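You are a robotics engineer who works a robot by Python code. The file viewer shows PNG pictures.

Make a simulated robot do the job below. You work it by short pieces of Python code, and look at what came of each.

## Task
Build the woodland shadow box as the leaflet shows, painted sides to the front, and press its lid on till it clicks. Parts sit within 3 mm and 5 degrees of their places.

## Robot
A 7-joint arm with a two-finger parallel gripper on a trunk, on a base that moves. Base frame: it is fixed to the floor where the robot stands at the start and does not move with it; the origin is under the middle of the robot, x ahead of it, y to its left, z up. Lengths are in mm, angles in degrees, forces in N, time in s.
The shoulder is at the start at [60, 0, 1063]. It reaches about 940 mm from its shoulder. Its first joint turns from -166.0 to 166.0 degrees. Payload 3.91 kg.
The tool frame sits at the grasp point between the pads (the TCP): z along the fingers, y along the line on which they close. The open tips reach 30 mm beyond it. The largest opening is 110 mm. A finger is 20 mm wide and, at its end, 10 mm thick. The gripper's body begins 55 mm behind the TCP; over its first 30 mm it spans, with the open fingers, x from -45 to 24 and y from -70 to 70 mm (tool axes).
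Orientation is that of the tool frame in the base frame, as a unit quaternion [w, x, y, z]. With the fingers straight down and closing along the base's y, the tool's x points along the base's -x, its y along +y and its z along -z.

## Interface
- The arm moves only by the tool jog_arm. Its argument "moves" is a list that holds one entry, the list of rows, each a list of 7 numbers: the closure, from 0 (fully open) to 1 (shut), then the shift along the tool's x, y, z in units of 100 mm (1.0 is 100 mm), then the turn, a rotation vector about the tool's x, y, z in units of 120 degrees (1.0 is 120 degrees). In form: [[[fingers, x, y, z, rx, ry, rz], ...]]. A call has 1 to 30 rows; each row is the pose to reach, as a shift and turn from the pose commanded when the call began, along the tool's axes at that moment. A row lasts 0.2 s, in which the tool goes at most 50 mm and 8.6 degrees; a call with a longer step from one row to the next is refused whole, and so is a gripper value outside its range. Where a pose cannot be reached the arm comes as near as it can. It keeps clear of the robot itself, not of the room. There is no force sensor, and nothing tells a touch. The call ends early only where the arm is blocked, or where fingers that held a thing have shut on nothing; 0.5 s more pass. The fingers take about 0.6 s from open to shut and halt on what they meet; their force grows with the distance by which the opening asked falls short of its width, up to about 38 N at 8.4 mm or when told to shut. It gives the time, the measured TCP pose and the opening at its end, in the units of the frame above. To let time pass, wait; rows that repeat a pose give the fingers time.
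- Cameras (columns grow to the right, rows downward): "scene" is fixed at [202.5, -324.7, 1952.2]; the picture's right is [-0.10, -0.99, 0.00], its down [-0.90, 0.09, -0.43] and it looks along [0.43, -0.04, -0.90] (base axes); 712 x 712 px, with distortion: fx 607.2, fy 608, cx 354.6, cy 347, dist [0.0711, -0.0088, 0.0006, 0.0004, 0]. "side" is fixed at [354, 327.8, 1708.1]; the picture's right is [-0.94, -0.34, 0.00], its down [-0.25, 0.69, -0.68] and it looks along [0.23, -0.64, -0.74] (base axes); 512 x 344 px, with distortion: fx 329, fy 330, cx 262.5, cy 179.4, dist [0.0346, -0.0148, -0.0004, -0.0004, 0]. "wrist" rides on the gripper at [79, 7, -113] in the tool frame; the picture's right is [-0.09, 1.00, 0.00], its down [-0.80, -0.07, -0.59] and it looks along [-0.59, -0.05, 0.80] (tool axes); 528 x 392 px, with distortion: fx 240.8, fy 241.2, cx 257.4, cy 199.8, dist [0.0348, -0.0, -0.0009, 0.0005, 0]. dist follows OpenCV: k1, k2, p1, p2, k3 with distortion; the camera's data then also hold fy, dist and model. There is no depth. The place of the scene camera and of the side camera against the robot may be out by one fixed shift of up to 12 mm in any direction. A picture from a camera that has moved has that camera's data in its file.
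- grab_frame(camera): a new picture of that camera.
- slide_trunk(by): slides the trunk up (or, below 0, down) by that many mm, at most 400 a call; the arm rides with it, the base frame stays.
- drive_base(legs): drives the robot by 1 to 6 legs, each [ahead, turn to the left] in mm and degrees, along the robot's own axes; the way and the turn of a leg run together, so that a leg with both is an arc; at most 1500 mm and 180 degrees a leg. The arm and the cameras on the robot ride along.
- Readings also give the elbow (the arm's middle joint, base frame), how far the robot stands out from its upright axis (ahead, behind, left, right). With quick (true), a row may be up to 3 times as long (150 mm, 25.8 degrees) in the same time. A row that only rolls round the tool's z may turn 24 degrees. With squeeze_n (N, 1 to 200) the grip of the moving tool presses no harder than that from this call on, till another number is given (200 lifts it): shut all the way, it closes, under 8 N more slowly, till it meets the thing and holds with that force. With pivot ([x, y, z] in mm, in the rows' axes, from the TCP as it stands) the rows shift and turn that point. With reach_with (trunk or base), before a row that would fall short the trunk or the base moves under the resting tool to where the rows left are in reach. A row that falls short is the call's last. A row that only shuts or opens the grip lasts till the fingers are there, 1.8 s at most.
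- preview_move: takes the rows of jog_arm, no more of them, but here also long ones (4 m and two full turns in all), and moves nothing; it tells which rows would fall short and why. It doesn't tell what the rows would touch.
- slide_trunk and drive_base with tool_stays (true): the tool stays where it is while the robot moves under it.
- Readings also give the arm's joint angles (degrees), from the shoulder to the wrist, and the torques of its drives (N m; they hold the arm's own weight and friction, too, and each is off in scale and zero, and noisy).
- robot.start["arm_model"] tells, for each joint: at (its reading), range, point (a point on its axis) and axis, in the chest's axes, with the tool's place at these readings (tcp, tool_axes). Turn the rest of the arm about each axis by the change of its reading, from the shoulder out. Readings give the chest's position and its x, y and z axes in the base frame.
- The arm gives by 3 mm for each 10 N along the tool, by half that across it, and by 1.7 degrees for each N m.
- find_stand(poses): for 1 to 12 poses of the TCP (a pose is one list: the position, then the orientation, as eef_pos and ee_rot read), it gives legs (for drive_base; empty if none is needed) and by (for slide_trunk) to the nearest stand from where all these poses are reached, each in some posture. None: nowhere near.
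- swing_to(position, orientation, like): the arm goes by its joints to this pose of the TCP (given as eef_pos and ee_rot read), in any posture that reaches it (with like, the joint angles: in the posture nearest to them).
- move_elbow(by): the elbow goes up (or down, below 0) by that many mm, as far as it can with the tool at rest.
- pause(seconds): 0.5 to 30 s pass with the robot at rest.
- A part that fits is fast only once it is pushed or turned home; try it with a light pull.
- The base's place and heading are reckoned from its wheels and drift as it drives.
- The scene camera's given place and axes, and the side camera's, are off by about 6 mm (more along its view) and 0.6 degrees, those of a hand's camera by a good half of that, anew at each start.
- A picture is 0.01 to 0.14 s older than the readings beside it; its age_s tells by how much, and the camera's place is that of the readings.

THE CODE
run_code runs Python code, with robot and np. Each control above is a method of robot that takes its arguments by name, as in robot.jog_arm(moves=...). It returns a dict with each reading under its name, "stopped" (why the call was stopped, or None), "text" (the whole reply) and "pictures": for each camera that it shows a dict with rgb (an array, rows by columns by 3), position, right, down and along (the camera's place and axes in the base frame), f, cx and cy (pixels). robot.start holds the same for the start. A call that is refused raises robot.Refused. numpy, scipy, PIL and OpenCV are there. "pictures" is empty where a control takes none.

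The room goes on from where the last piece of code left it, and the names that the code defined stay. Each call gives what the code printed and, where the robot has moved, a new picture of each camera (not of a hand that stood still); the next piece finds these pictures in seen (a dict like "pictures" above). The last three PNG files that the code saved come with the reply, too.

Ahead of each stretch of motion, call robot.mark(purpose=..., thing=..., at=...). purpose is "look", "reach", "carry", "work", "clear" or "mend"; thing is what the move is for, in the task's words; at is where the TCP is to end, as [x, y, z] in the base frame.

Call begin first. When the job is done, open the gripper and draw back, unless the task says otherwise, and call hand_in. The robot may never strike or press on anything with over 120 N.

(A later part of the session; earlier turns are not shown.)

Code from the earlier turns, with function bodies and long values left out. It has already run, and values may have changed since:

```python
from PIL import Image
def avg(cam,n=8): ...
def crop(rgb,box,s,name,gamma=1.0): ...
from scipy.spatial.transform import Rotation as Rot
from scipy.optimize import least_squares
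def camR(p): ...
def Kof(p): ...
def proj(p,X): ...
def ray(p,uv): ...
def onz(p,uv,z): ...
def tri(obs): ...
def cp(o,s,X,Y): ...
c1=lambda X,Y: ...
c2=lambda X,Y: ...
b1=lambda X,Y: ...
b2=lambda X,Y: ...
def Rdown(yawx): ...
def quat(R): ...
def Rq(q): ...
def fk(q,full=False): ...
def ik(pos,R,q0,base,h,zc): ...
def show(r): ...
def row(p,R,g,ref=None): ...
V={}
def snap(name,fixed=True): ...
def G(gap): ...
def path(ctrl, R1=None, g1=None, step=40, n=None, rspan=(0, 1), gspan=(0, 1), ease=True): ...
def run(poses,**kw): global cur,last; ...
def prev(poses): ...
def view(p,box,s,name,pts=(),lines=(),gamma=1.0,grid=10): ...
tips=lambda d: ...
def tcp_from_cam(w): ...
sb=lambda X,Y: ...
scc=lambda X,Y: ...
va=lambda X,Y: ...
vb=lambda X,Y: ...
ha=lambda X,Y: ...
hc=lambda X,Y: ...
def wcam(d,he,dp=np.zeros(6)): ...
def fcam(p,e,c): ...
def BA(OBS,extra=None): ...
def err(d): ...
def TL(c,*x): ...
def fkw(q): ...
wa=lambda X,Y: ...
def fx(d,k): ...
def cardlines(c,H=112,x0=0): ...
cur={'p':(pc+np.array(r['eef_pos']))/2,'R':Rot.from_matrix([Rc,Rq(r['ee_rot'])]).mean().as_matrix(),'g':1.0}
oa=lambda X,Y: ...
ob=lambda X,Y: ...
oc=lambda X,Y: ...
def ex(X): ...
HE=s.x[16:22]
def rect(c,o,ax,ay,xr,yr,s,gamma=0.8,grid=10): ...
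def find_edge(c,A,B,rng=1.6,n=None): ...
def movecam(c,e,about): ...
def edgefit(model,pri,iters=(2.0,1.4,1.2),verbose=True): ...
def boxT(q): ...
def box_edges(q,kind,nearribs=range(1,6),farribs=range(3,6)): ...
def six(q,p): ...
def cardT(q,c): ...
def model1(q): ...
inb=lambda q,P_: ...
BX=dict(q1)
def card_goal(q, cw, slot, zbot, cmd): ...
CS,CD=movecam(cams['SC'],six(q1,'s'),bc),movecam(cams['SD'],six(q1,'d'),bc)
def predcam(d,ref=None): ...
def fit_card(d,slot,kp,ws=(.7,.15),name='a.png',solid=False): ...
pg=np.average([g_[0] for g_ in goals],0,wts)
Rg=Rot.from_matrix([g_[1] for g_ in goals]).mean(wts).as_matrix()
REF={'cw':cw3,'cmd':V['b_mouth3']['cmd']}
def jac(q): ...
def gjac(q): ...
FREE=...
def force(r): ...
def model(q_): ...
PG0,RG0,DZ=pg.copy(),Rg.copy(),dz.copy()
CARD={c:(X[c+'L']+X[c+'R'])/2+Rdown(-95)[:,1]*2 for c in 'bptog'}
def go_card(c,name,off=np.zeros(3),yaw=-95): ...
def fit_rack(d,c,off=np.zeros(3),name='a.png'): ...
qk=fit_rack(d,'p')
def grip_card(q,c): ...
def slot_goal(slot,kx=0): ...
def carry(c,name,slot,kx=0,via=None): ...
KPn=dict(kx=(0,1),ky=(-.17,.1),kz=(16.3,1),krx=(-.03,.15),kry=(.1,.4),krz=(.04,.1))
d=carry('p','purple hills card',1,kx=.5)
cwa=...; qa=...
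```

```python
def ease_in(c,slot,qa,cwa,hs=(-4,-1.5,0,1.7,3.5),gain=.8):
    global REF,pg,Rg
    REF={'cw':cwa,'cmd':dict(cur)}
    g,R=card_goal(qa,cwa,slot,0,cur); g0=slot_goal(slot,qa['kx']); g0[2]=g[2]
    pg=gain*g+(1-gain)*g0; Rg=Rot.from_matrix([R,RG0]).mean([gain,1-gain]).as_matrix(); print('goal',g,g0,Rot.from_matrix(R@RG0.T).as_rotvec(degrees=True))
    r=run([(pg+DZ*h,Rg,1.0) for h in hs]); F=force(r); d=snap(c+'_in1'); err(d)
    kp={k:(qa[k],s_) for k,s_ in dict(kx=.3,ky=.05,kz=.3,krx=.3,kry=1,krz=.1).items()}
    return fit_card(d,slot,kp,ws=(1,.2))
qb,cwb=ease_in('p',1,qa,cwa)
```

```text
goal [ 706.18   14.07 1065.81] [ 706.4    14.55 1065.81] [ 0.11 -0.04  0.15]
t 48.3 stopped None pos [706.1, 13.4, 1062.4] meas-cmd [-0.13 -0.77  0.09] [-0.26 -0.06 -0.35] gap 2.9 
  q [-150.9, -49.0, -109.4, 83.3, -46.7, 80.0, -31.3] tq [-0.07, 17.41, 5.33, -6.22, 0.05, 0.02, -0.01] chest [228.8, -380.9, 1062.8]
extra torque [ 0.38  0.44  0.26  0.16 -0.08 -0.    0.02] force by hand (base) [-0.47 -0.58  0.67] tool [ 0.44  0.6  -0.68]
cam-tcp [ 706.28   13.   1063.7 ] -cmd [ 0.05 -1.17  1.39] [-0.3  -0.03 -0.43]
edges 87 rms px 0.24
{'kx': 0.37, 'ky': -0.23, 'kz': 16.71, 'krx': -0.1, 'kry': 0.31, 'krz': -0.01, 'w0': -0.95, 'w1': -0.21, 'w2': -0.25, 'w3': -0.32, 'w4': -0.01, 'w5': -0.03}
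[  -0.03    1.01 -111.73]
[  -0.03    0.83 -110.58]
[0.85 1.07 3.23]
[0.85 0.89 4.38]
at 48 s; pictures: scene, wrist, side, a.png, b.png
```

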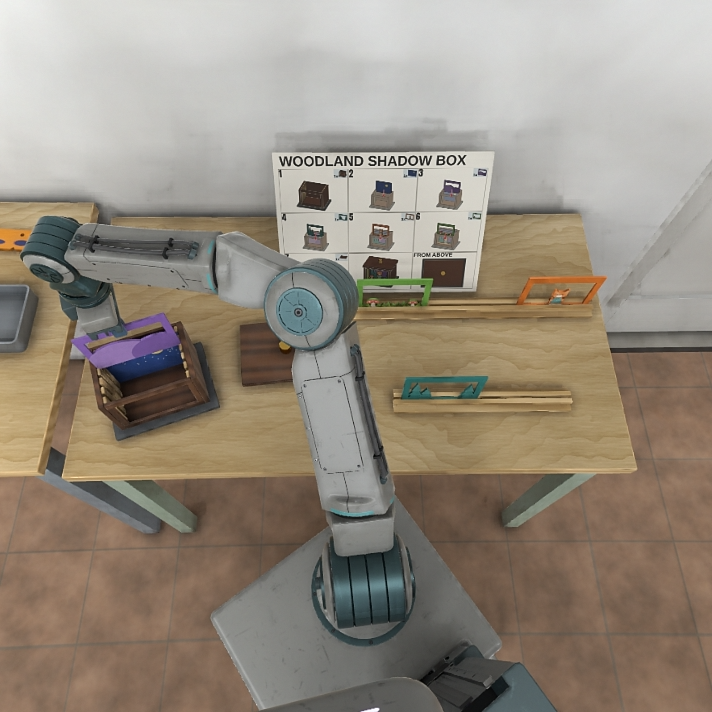

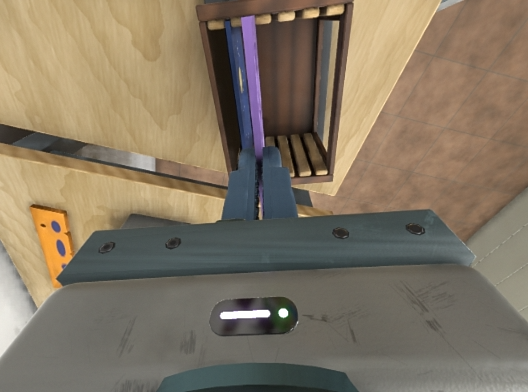

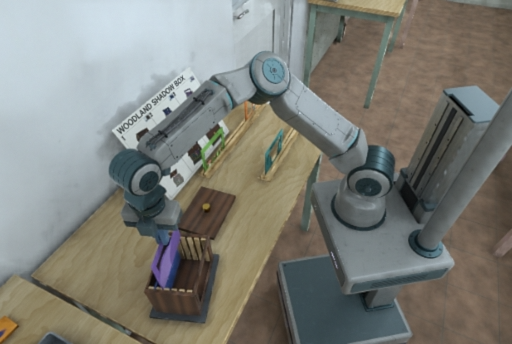

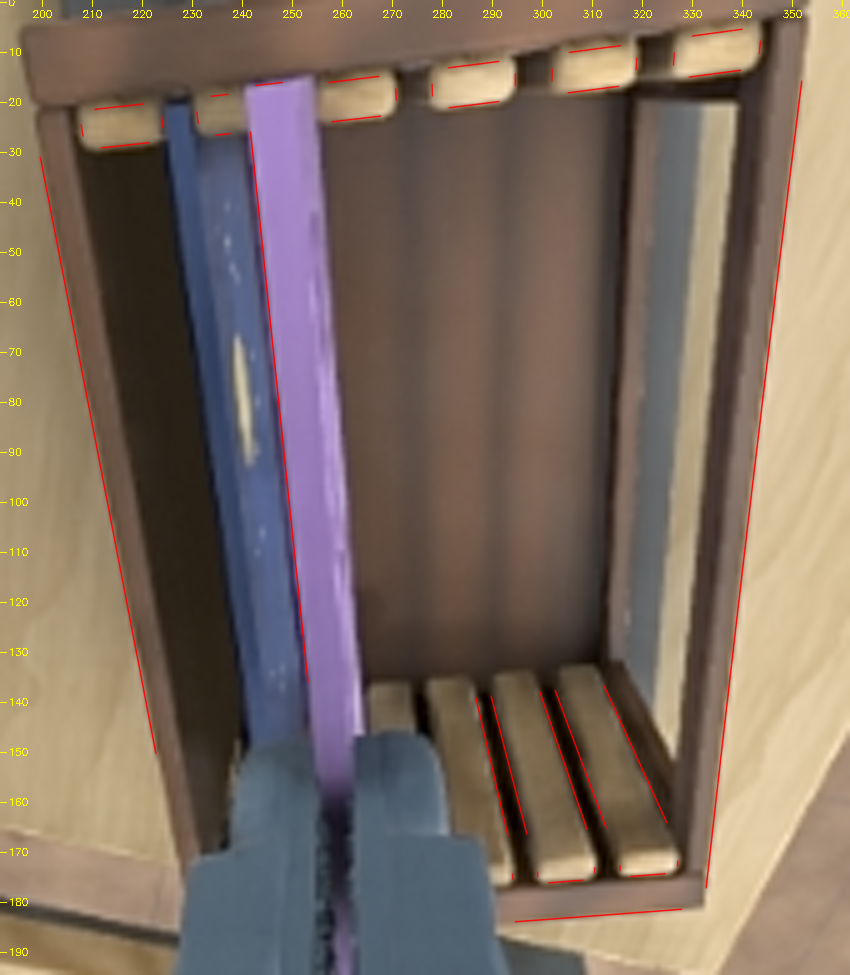

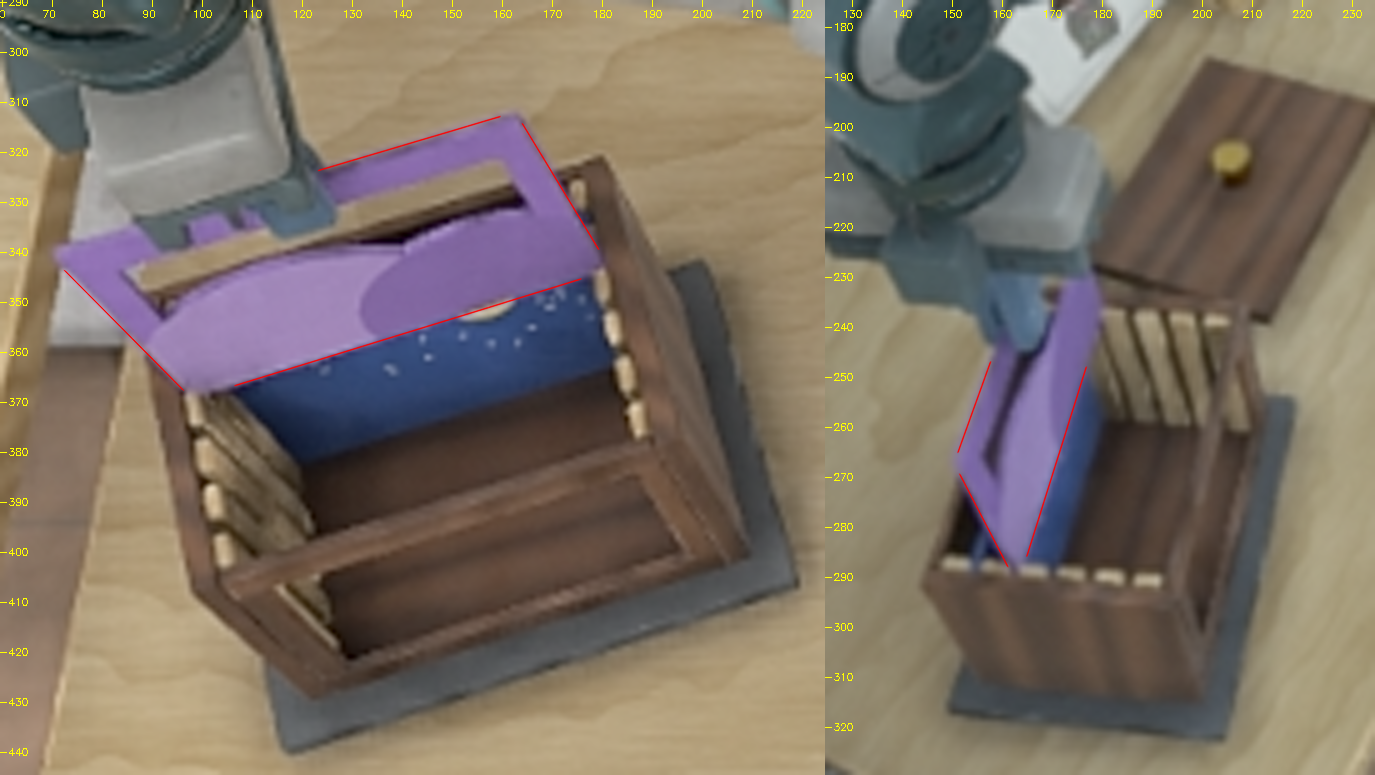

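```python
def slide_home(c,slot,qb,cwb):
    global pg,Rg
    g,R=card_goal(qb,cwb,slot,0,cur); pg=.6*pg+.4*g; Rg=Rot.from_matrix([Rg,R]).mean([.6,.4]).as_matrix()
    r=run([(pg+DZ*h+Rg[:,0]*.5*h/117,Rg,1.0) for h in(6,10,16,25,37,50,63,76,89,100,108,113,116,117)]); F=force(r); d=snap(c+'_in2'); err(d)
    view(d['w'],(120,0,400,215),4,'a.png',gamma=.8)
    a=view(dict(CS,rgb=d['sc']['rgb']),(60,290,225,445),5,None,gamma=.8); b=view(dict(CD,rgb=d['sd']['rgb']),(125,175,235,330),5,None,gamma=.8); Image.fromarray(np.hstack([a,b])).save('b.png')
    return r
r=slide_home('p',1,qb,cwb)
```

```text
t 51.4 stopped None pos [707.2, 15.6, 950.8] meas-cmd [0.23 1.84 1.87] [ 0.18 -0.43 -0.06] gap 2.9 
  q [-151.6, -56.3, -114.8, 90.8, -54.5, 68.4, -26.4] tq [-1.37, 15.47, 4.07, -2.12, 0.71, 0.43, -0.09] chest [228.8, -381.0, 1063.0]
extra torque [-0.92 -2.5  -1.39  3.24  0.58  0.41 -0.06] force by hand (base) [-4.68 -1.89 -5.61] tool [0.67 5.04 5.58]
cam-tcp [707.25  15.01 950.74] -cmd [0.28 1.25 1.81] [ 0.17 -0.23 -0.18]
at 51 s; pictures: scene, wrist, side, a.png, b.png
```

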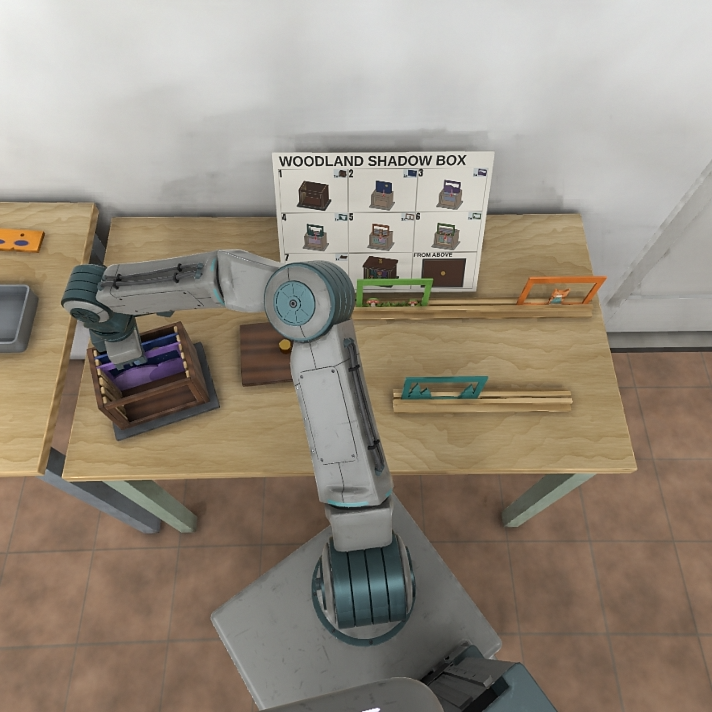

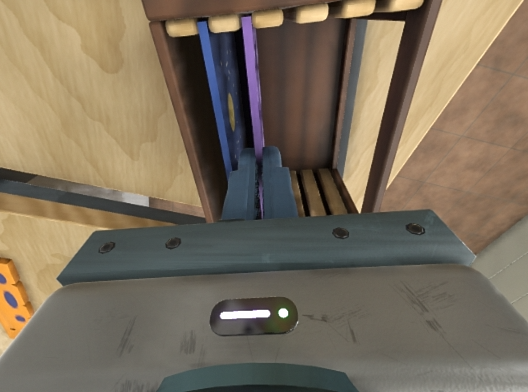

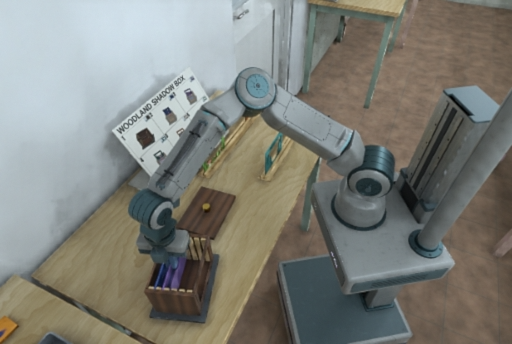

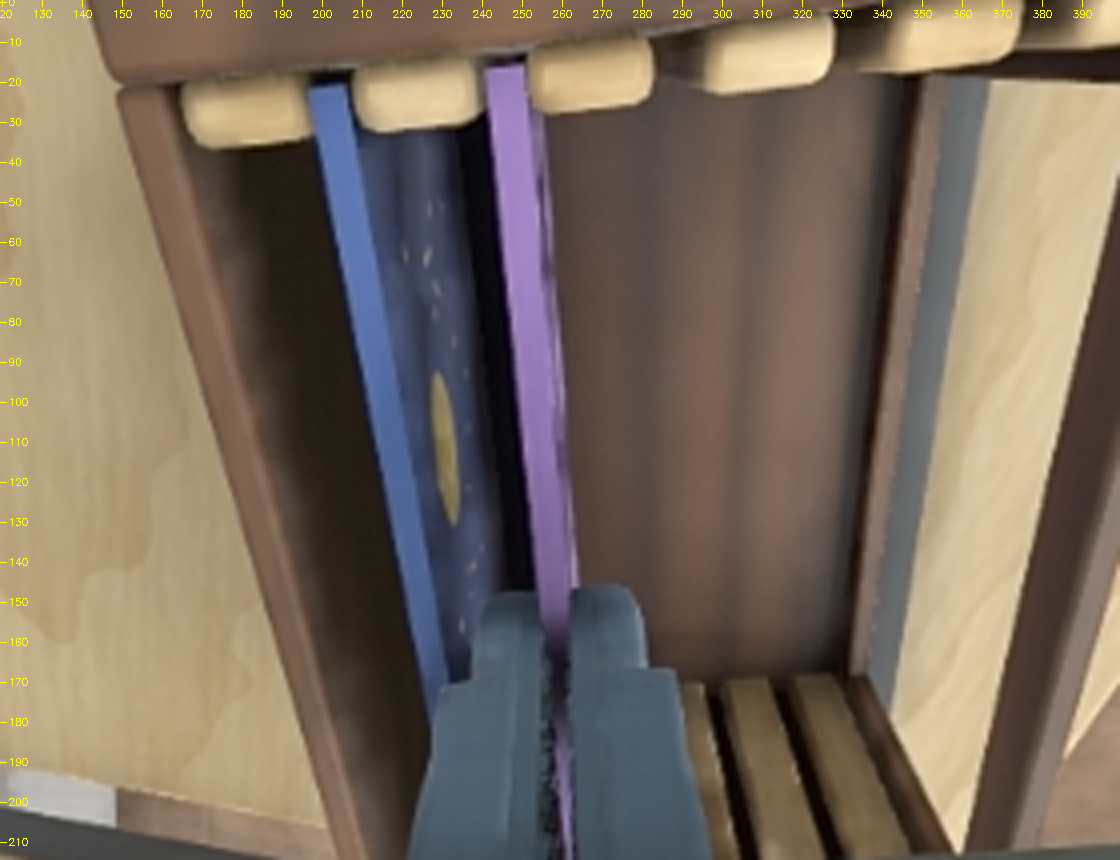

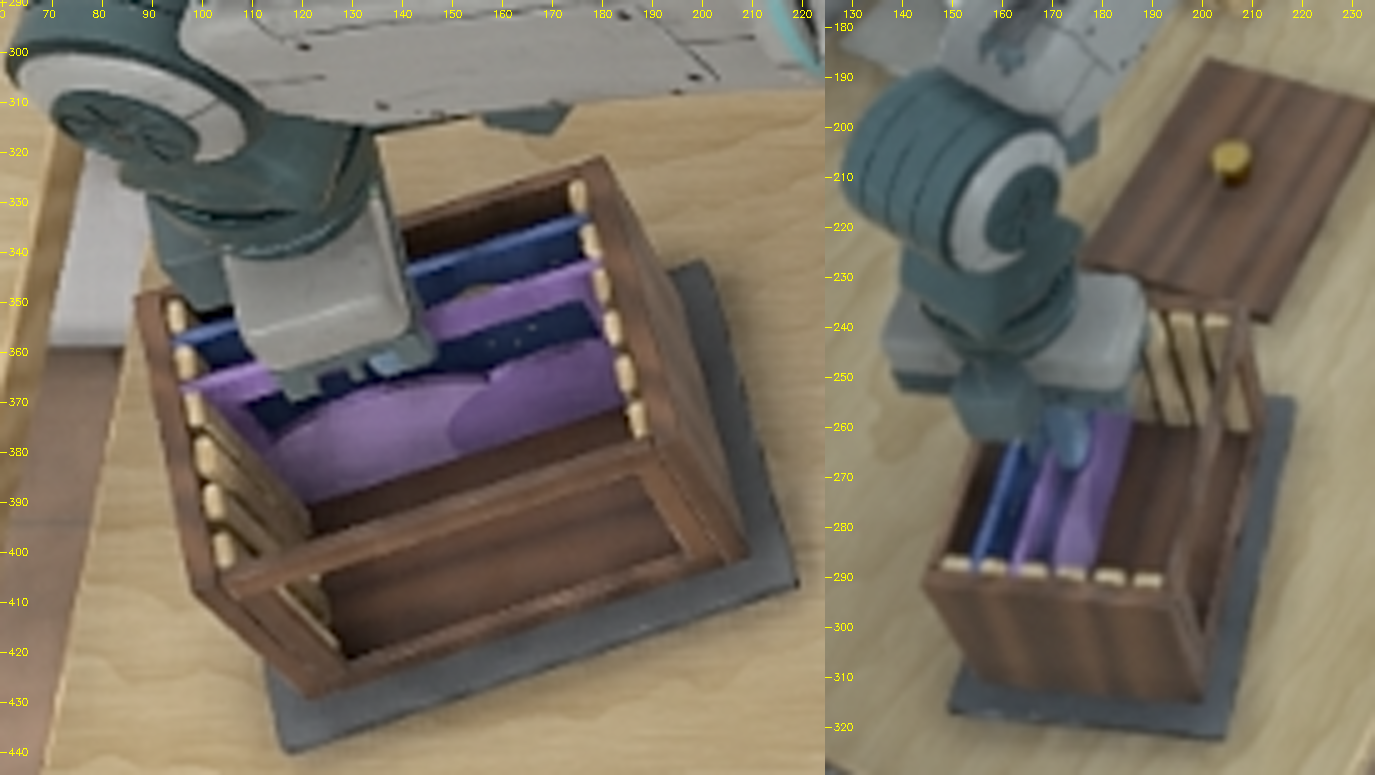

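```python
def release(name):
    robot.mark(purpose='clear',thing=name,at=(cur['p']+[0,0,50]).tolist())
    return run([(cur['p'],cur['R'],G(10.0))])
r=release('purple hills card')
d=go_card('t','teal trees card',off=np.array([-2,-1.5,0]))
if d: qk=fit_rack(d,'t')
```

```text
t 52.0 stopped None pos [705.9, 15.5, 947.8] meas-cmd [-1.07  1.74 -1.13] [ 0.28  0.08 -0.21] gap 9.5 
  q [-151.5, -56.6, -114.8, 90.9, -54.3, 68.4, -26.5] tq [-0.86, 17.55, 5.59, -5.62, 0.22, 0.1, -0.09] chest [228.8, -380.9, 1062.8]
16 every row is in reach
t 56.3 stopped None pos [610.7, -541.3, 985.3] meas-cmd [-2.24  0.98  0.3 ] [-0.01 -0.16 -0.11] gap 25.6 
  q [-55.5, -48.0, -92.5, 125.8, -54.8, 65.2, -62.6] tq [-0.98, 12.2, 4.86, -5.05, 0.11, 0.05, -0.03] chest [228.8, -381.0, 1063.5]
cam-tcp [ 610.81 -541.42  985.48] -cmd [-2.13  0.86  0.48] [ 0.05 -0.12 -0.01]
edges 9 rms px 0.35
pred [-0.93 -3.94 62.45] {'kx': (-2.3, 0.09), 'ky': (-4.78, 0.11), 'kz': (58.67, 0.39), 'kry': (0.01, 0.15), 'krz': (-1.18, 0.12)} lean [-0.03 -0.14]
at 56 s; pictures: scene, wrist, side, a.png
```

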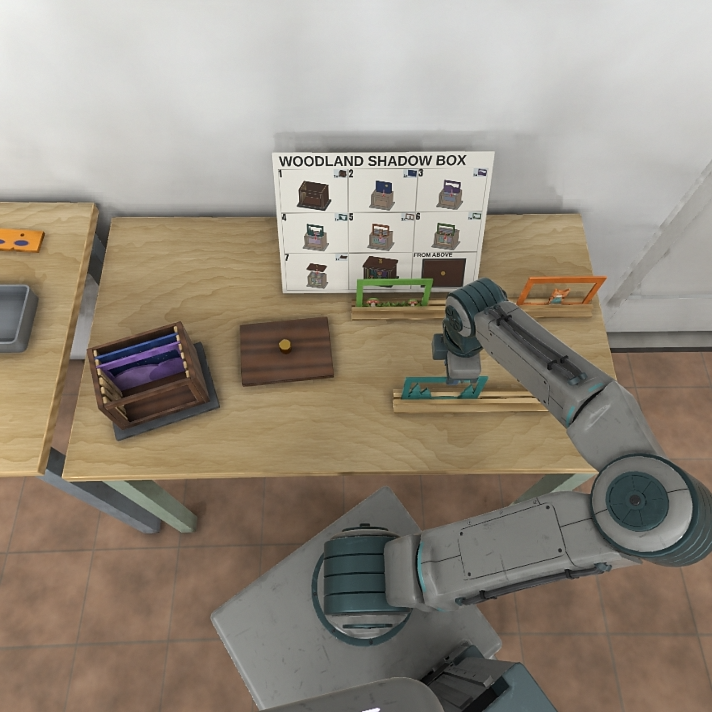

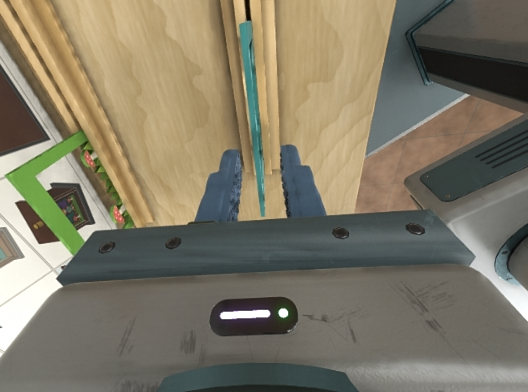

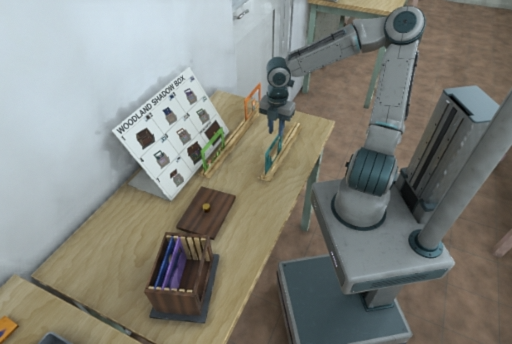

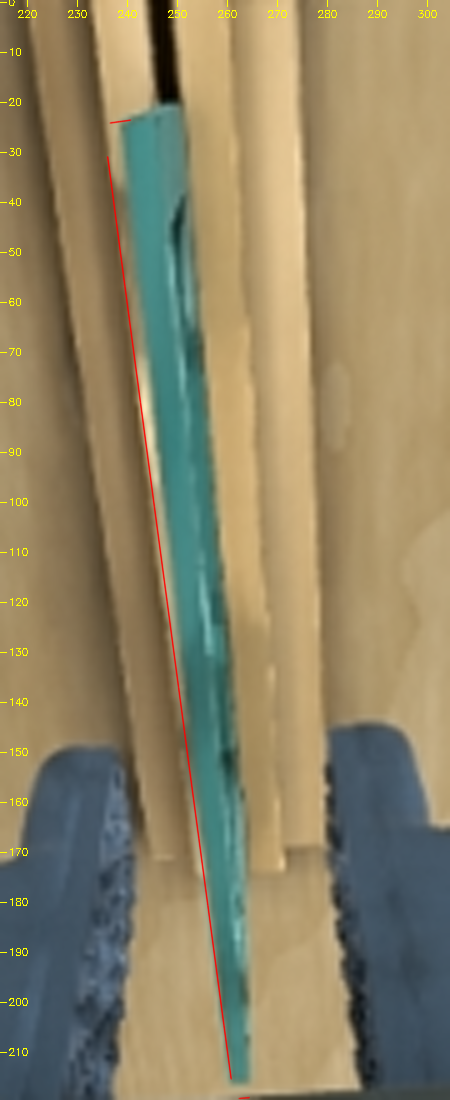

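```python
def fit_rack2(d,near,far,name='a.png'):
    cw=wcam(d,HE); Rm=Rot.from_matrix([cw['tR'],d['R']]).mean().as_matrix(); kry=np.degrees(-Rm[2,0])
    def f0(x):
        K=cardT(dict(kx=x[0],ky=x[1],kz=x[2],krx=0,kry=kry,krz=x[3]),cw); return (proj(cw,[K(75,-2,0),K(-75,-2,0)])-[hc(*near),hc(*far)]).ravel()
    g=least_squares(f0,[0,0,62,0]).x
    def model(q):
        K=cardT(dict(q,krx=0),cw); return [(cw,K(72,-2,0),K(-70,-2,0)),(cw,K(75,-1.2,0),K(75,1.2,0)),(cw,K(-75,-1,0),K(-75,1,0))]
    q,sd=edgefit(model,dict(kx=(g[0],.5),ky=(g[1],.5),kz=(g[2],.5),kry=(kry,.15),krz=(g[3],.3)),iters=(1.0,.9))
    view(cw,(215,0,305,220),5,name,lines=[e[1:] for e in model(q)]); print(g,{k:round(float(v),2) for k,v in q.items()})
    return q
qk=fit_rack2(d,(122,121),(232,1083))
```

```text
edges 9 rms px 0.04
[-2.37 -3.92 63.25 -0.35] {'kx': -2.54, 'ky': -4.34, 'kz': 63.09, 'kry': 0.02, 'krz': -0.27}
at 56 s; pictures: a.png
```

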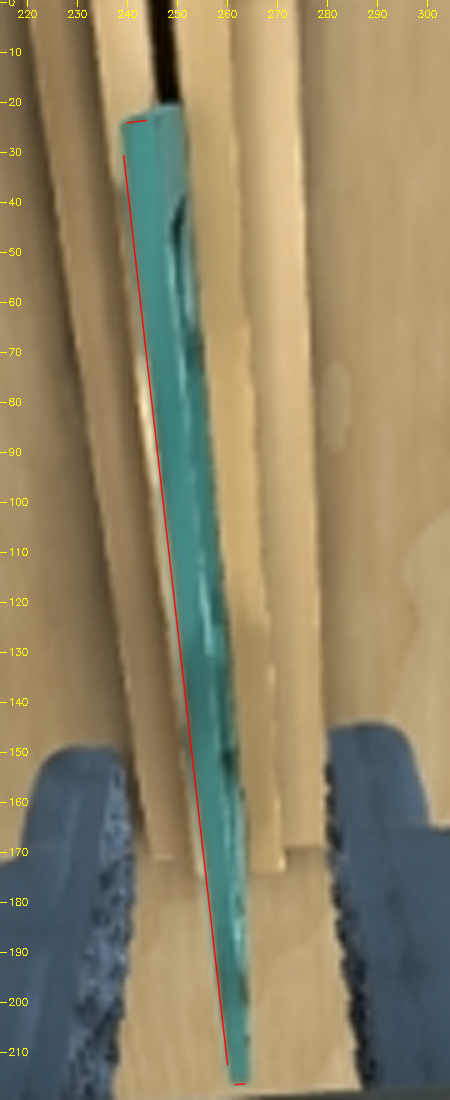

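```python
qk['ky']=-2.7; qk['kx']=-2.3
r=grip_card(qk,'t')
```

```text
t 57.9 stopped None pos [615.2, -539.2, 938.7] meas-cmd [-0.63  1.03  0.49] [ 0.01 -0.   -0.21] gap 2.9 
  q [-60.5, -50.5, -100.0, 127.5, -60.8, 60.4, -58.6] tq [-0.91, 12.28, 4.97, -5.23, 0.16, 0.06, -0.08] chest [228.8, -381.1, 1063.5]
extra torque [-0.46 -0.46  0.15 -0.9   0.03  0.04 -0.05] force by hand (base) [ 1.66 -0.64 -0.04] tool [ 0.51 -1.7   0.04]
cam-tcp [ 615.64 -538.83  939.88] -cmd [-0.19  1.4   1.66] [-0.   -0.04 -0.19]
at 58 s; pictures: scene, wrist, side, a.png
```

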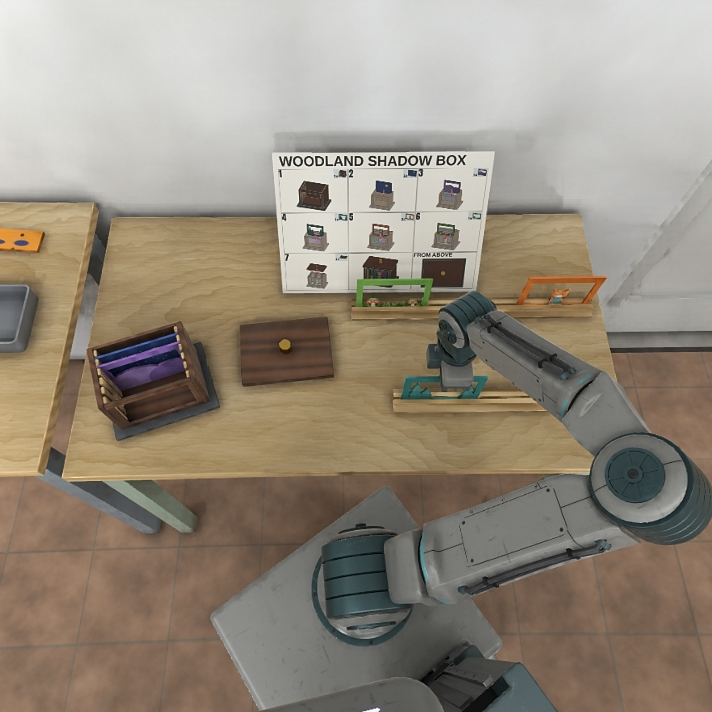

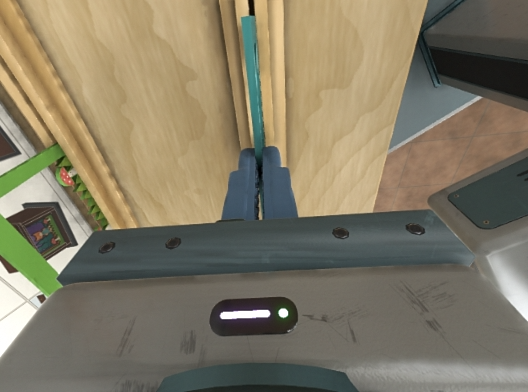

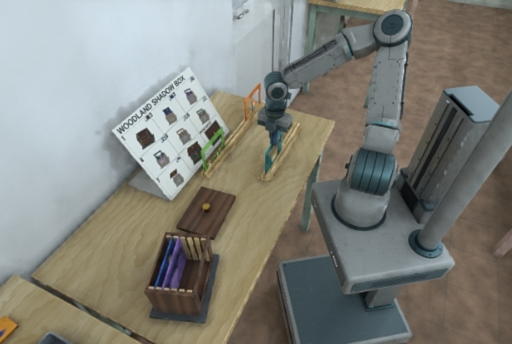

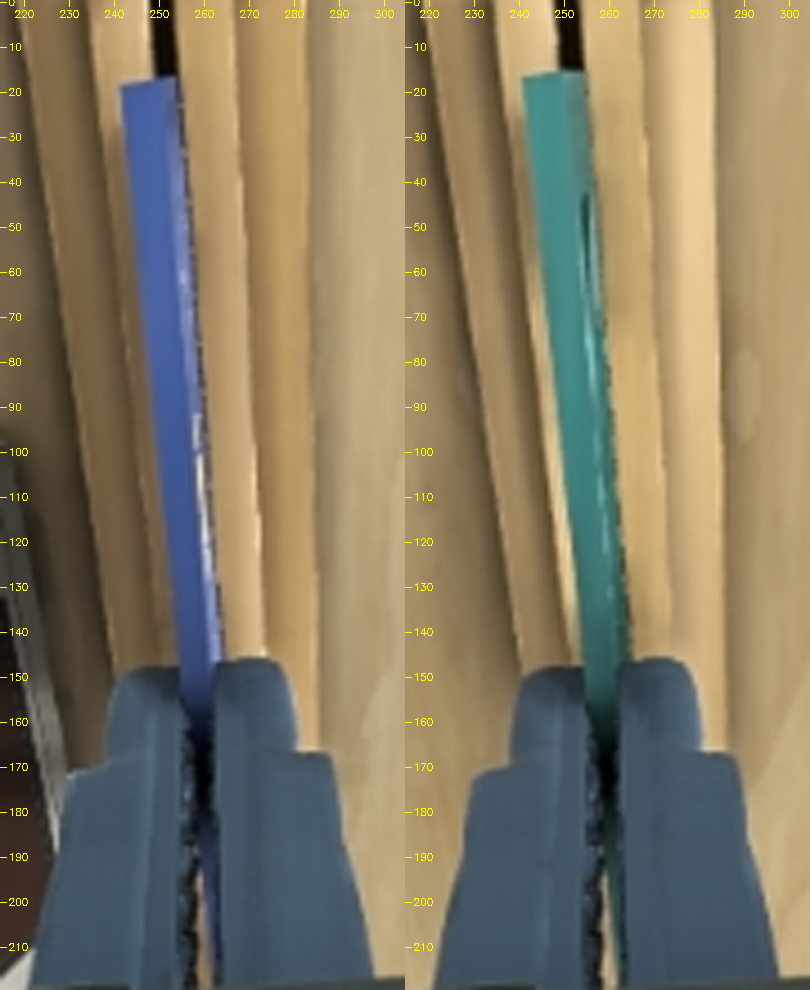

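```python
p=cur['p']
d=carry('t','teal trees card',2,kx=.6,via=[p+[0,0,35],p+[0,0,80],[630,-440,1100]])
if d: qa,cwa=fit_card(d,2,KPn,ws=(1.2,.25))
```

```text
16 every row is in reach
t 62.1 stopped None pos [687.3, 10.2, 1071.4] meas-cmd [-0.74  0.15 -2.71] [ 0.01 -0.24 -0.07] gap 2.9 
  q [-150.6, -44.7, -111.1, 86.4, -42.5, 77.9, -31.6] tq [-0.01, 16.28, 4.76, -6.59, 0.14, 0.0, -0.02] chest [228.8, -380.9, 1062.9]
cam-tcp [ 686.91   10.78 1074.14] -cmd [-1.13  0.73  0.03] [-0.1  -0.12 -0.1 ]
edges 79 rms px 0.25
{'kx': 0.63, 'ky': -0.29, 'kz': 16.72, 'krx': -0.04, 'kry': -0.27, 'krz': 0.0, 'w0': -1.7, 'w1': 0.73, 'w2': -1.47, 'w3': 0.01, 'w4': 0.12, 'w5': 0.2}
[  -1.53    1.06 -121.25]
[  -1.53    1.16 -122.32]
[-2.35  1.2  -6.29]
[-2.35  1.3  -7.36]
at 62 s; pictures: scene, wrist, side, a.png, b.png
```

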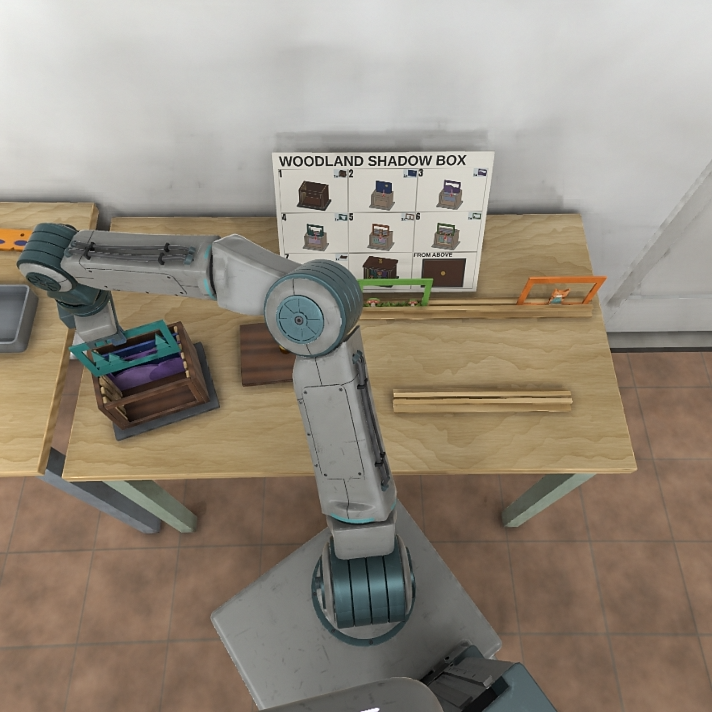

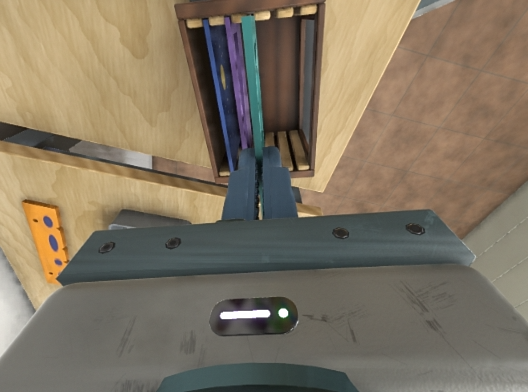

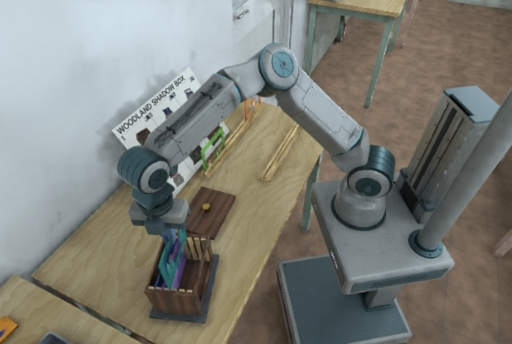

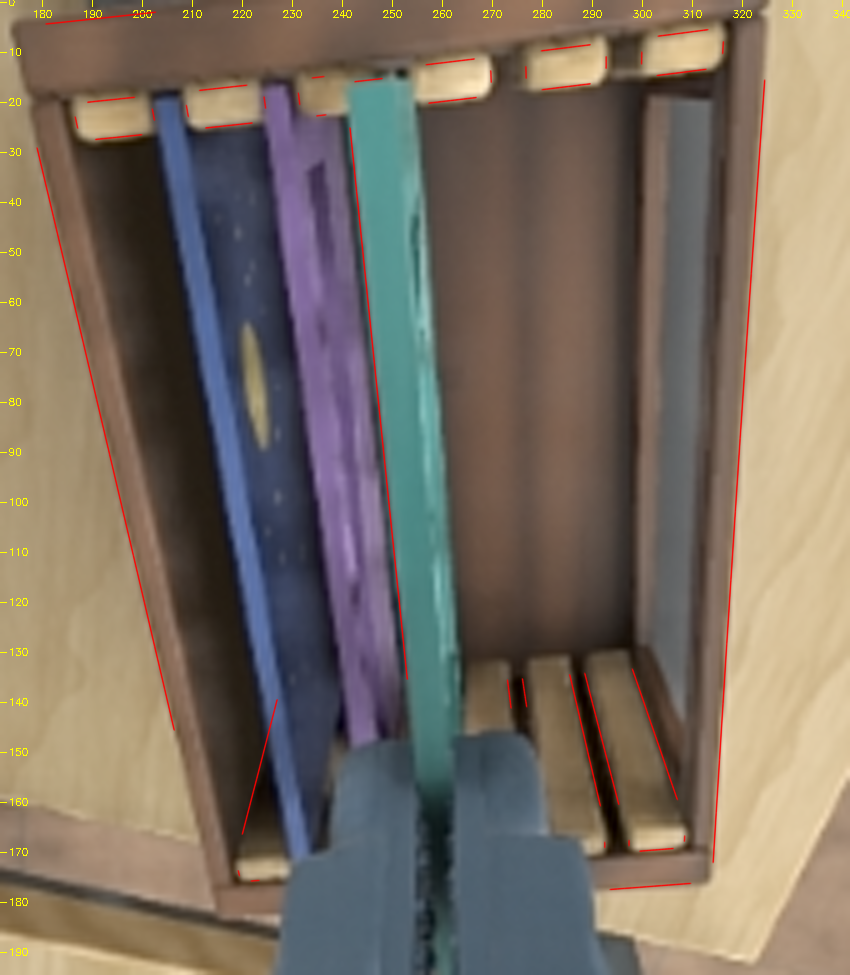

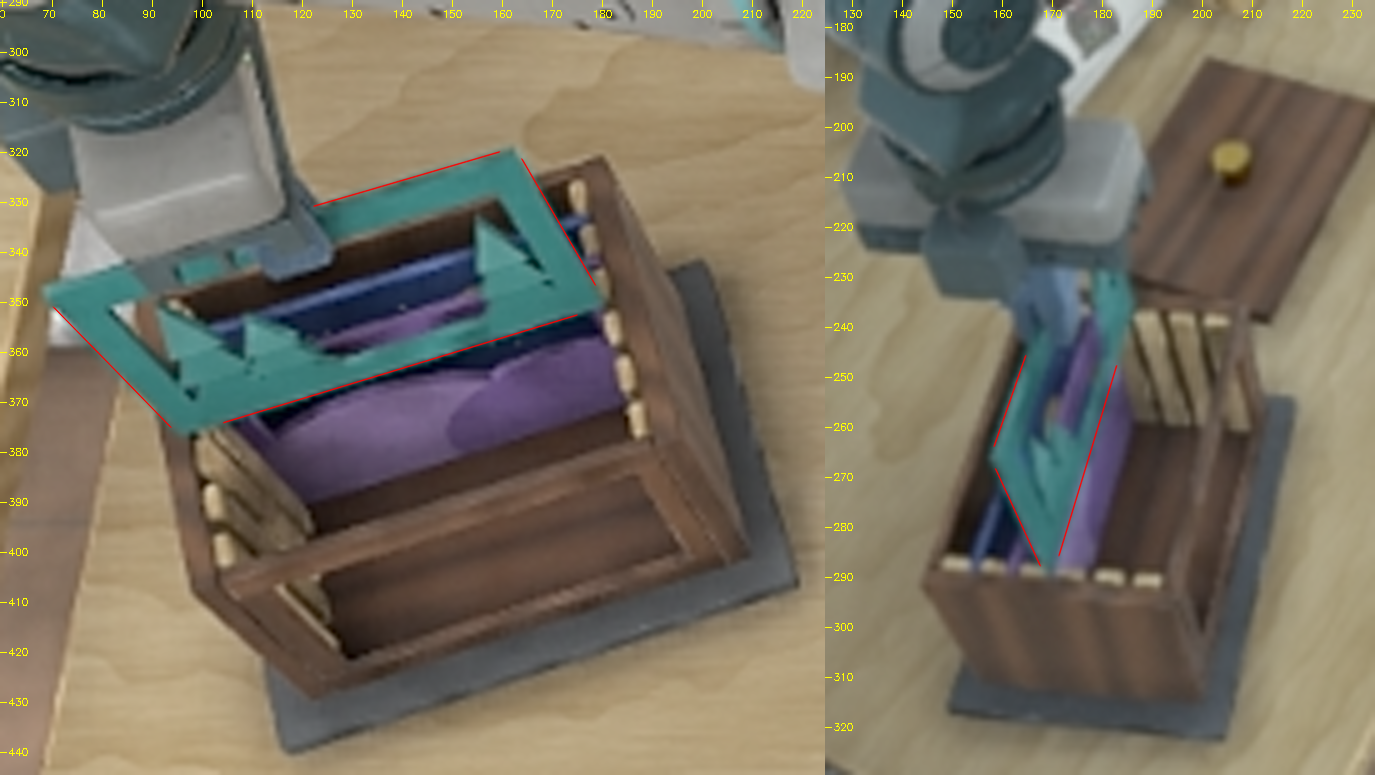

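```python
def ease_in(c,slot,qa,cwa,hs=(-4,-1.5,0,1.7,3.5),gain=.55):
    global REF,pg,Rg
    REF={'cw':cwa,'cmd':dict(cur)}
    g,R=card_goal(qa,cwa,slot,0,cur); g0=slot_goal(slot,qa['kx']); g0[2]=PG0[2]+qa['kz']-16.6
    R0=RG0@Rot.from_rotvec([0,-(qa['kry']-.12),0],degrees=True).as_matrix()
    pg=gain*g+(1-gain)*g0; Rg=Rot.from_matrix([R,R0]).mean([gain,1-gain]).as_matrix(); print('goal',g,g0,Rot.from_matrix(R@R0.T).as_rotvec(degrees=True))
    r=run([(pg+DZ*h,Rg,1.0) for h in hs]); F=force(r); d=snap(c+'_in1'); err(d)
    kp={k:(qa[k],s_) for k,s_ in dict(kx=.3,ky=.05,kz=.3,krx=.3,kry=1,krz=.1).items()}
    return fit_card(d,slot,kp,ws=(1,.2))
qb,cwb=ease_in('t',2,qa,cwa)
```

```text
goal [ 689.48    8.95 1067.3 ] [ 688.05   10.09 1066.4 ] [-0.   -0.07 -0.04]
t 63.5 stopped None pos [688.1, 9.1, 1063.9] meas-cmd [-0.74 -0.36  0.51] [0.37 0.06 0.11] gap 2.9 
  q [-150.3, -45.2, -111.4, 87.4, -43.1, 76.8, -31.3] tq [-0.51, 16.22, 4.64, -6.71, 0.15, 0.0, -0.02] chest [228.8, -380.8, 1062.9]
extra torque [-0.09  0.06 -0.14  0.01  0.02 -0.02  0.01] force by hand (base) [ 0.06  0.03 -0.15] tool [-0.02 -0.07  0.15]
cam-tcp [ 687.67    9.08 1064.05] -cmd [-1.17 -0.38  0.66] [ 0.29  0.04 -0.01]
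edges 84 rms px 0.3
{'kx': 0.59, 'ky': -0.3, 'kz': 16.64, 'krx': 0.03, 'kry': -0.05, 'krz': 0.02, 'w0': 0.07, 'w1': -1.48, 'w2': 0.69, 'w3': 0.43, 'w4': 0.13, 'w5': 0.05}
[   0.6     0.74 -111.52]
[   0.6     0.88 -112.15]
[0.12 0.69 3.44]
[0.12 0.83 2.81]
at 63 s; pictures: scene, wrist, side, a.png, b.png
```

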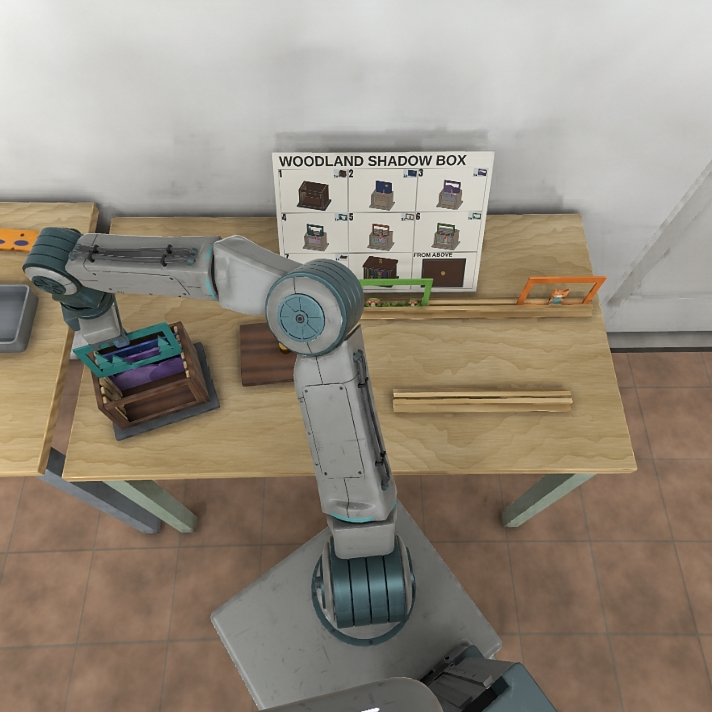

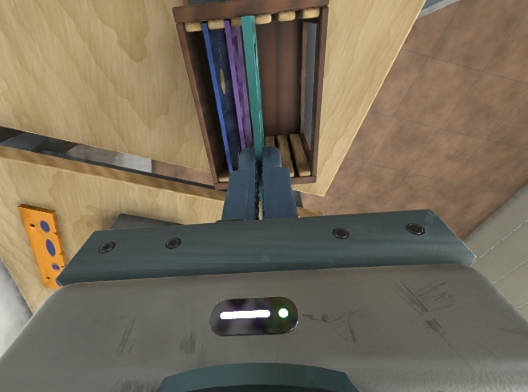

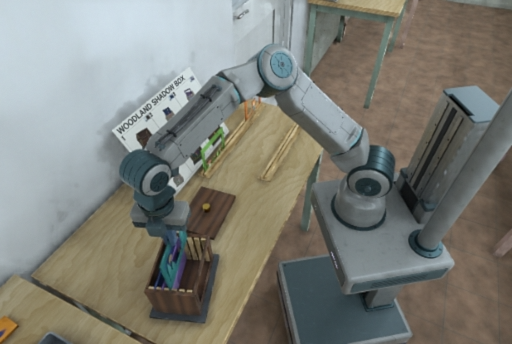

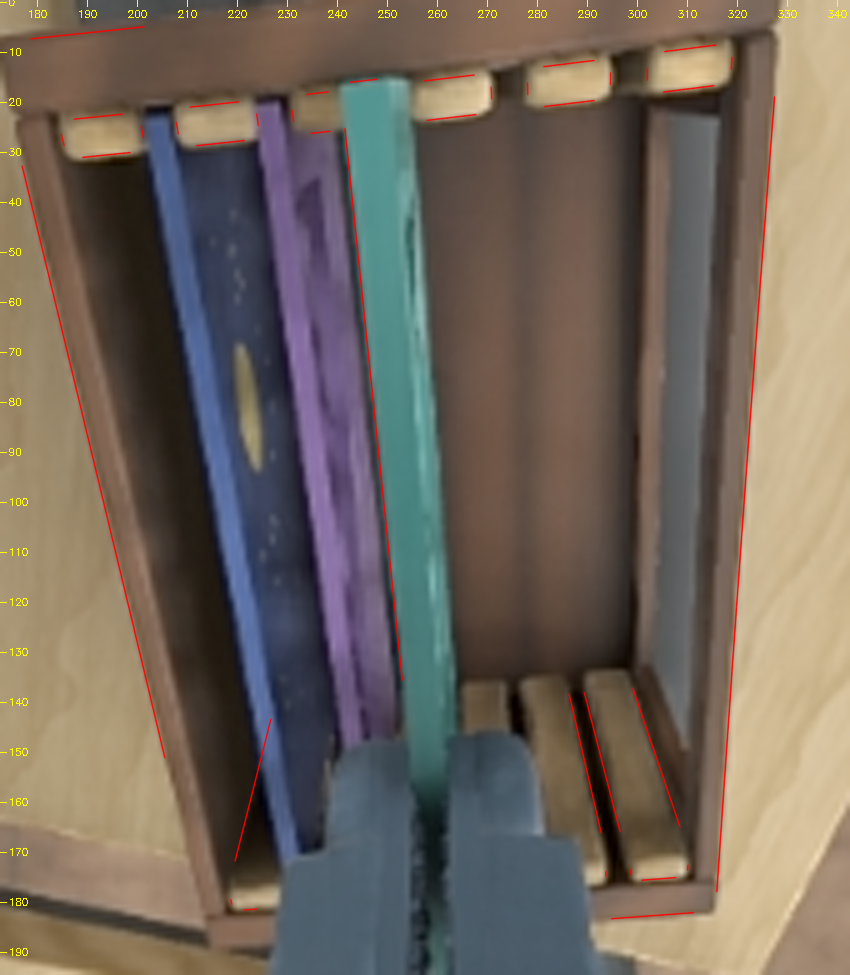

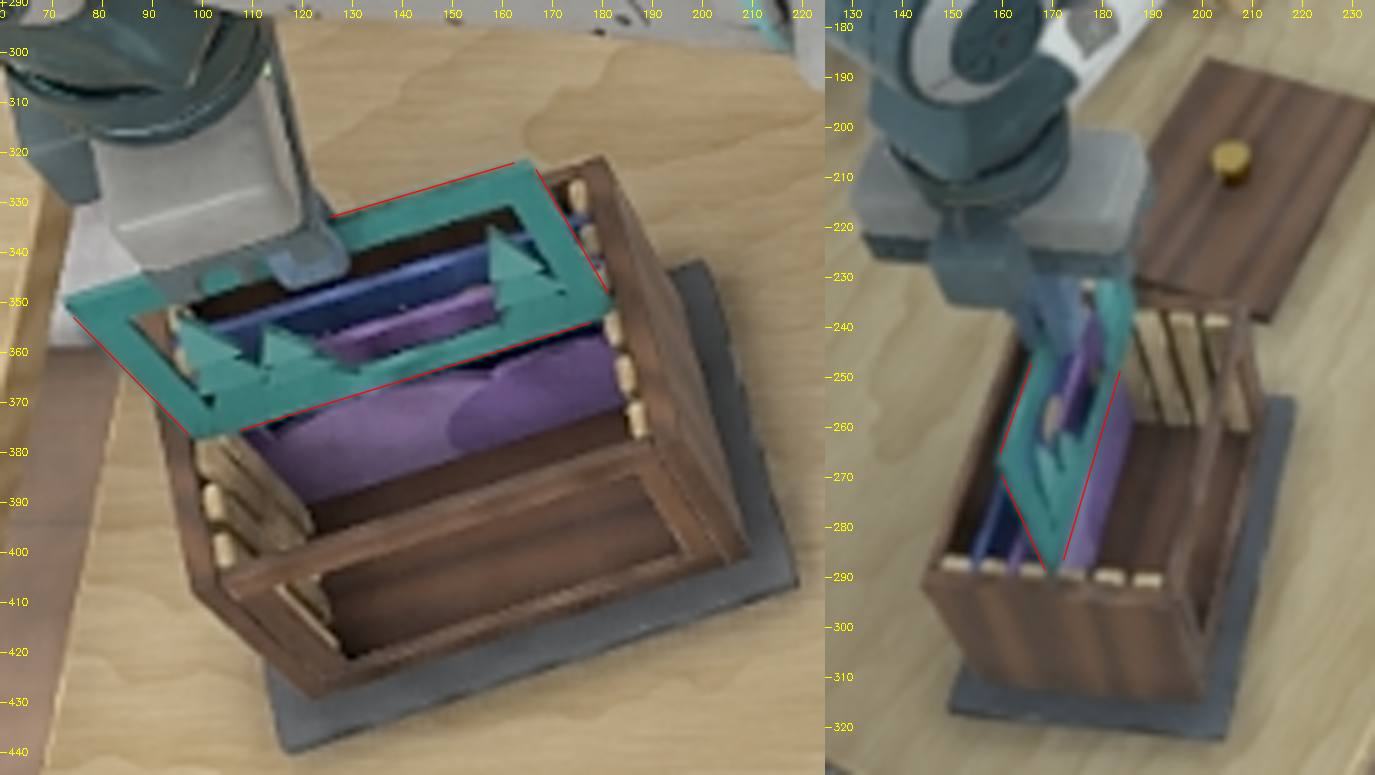

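```python
r=slide_home('t',2,qb,cwb)
```

```text
t 66.5 stopped None pos [688.8, 9.4, 949.9] meas-cmd [-0.65  0.02  0.15] [-0.11  0.08 -0.03] gap 2.9 
  q [-152.9, -52.3, -118.5, 94.1, -50.5, 65.6, -26.3] tq [-0.65, 16.3, 4.92, -5.84, 0.23, 0.04, -0.08] chest [228.8, -381.0, 1062.6]
extra torque [-0.23 -1.12 -0.14 -0.13  0.1   0.02 -0.05] force by hand (base) [ 0.52  0.95 -1.61] tool [-0.8  -0.73  1.61]
cam-tcp [688.16   8.14 951.36] -cmd [-1.29 -1.24  1.61] [-0.05  0.03 -0.08]
at 67 s; pictures: scene, wrist, side, a.png, b.png
```

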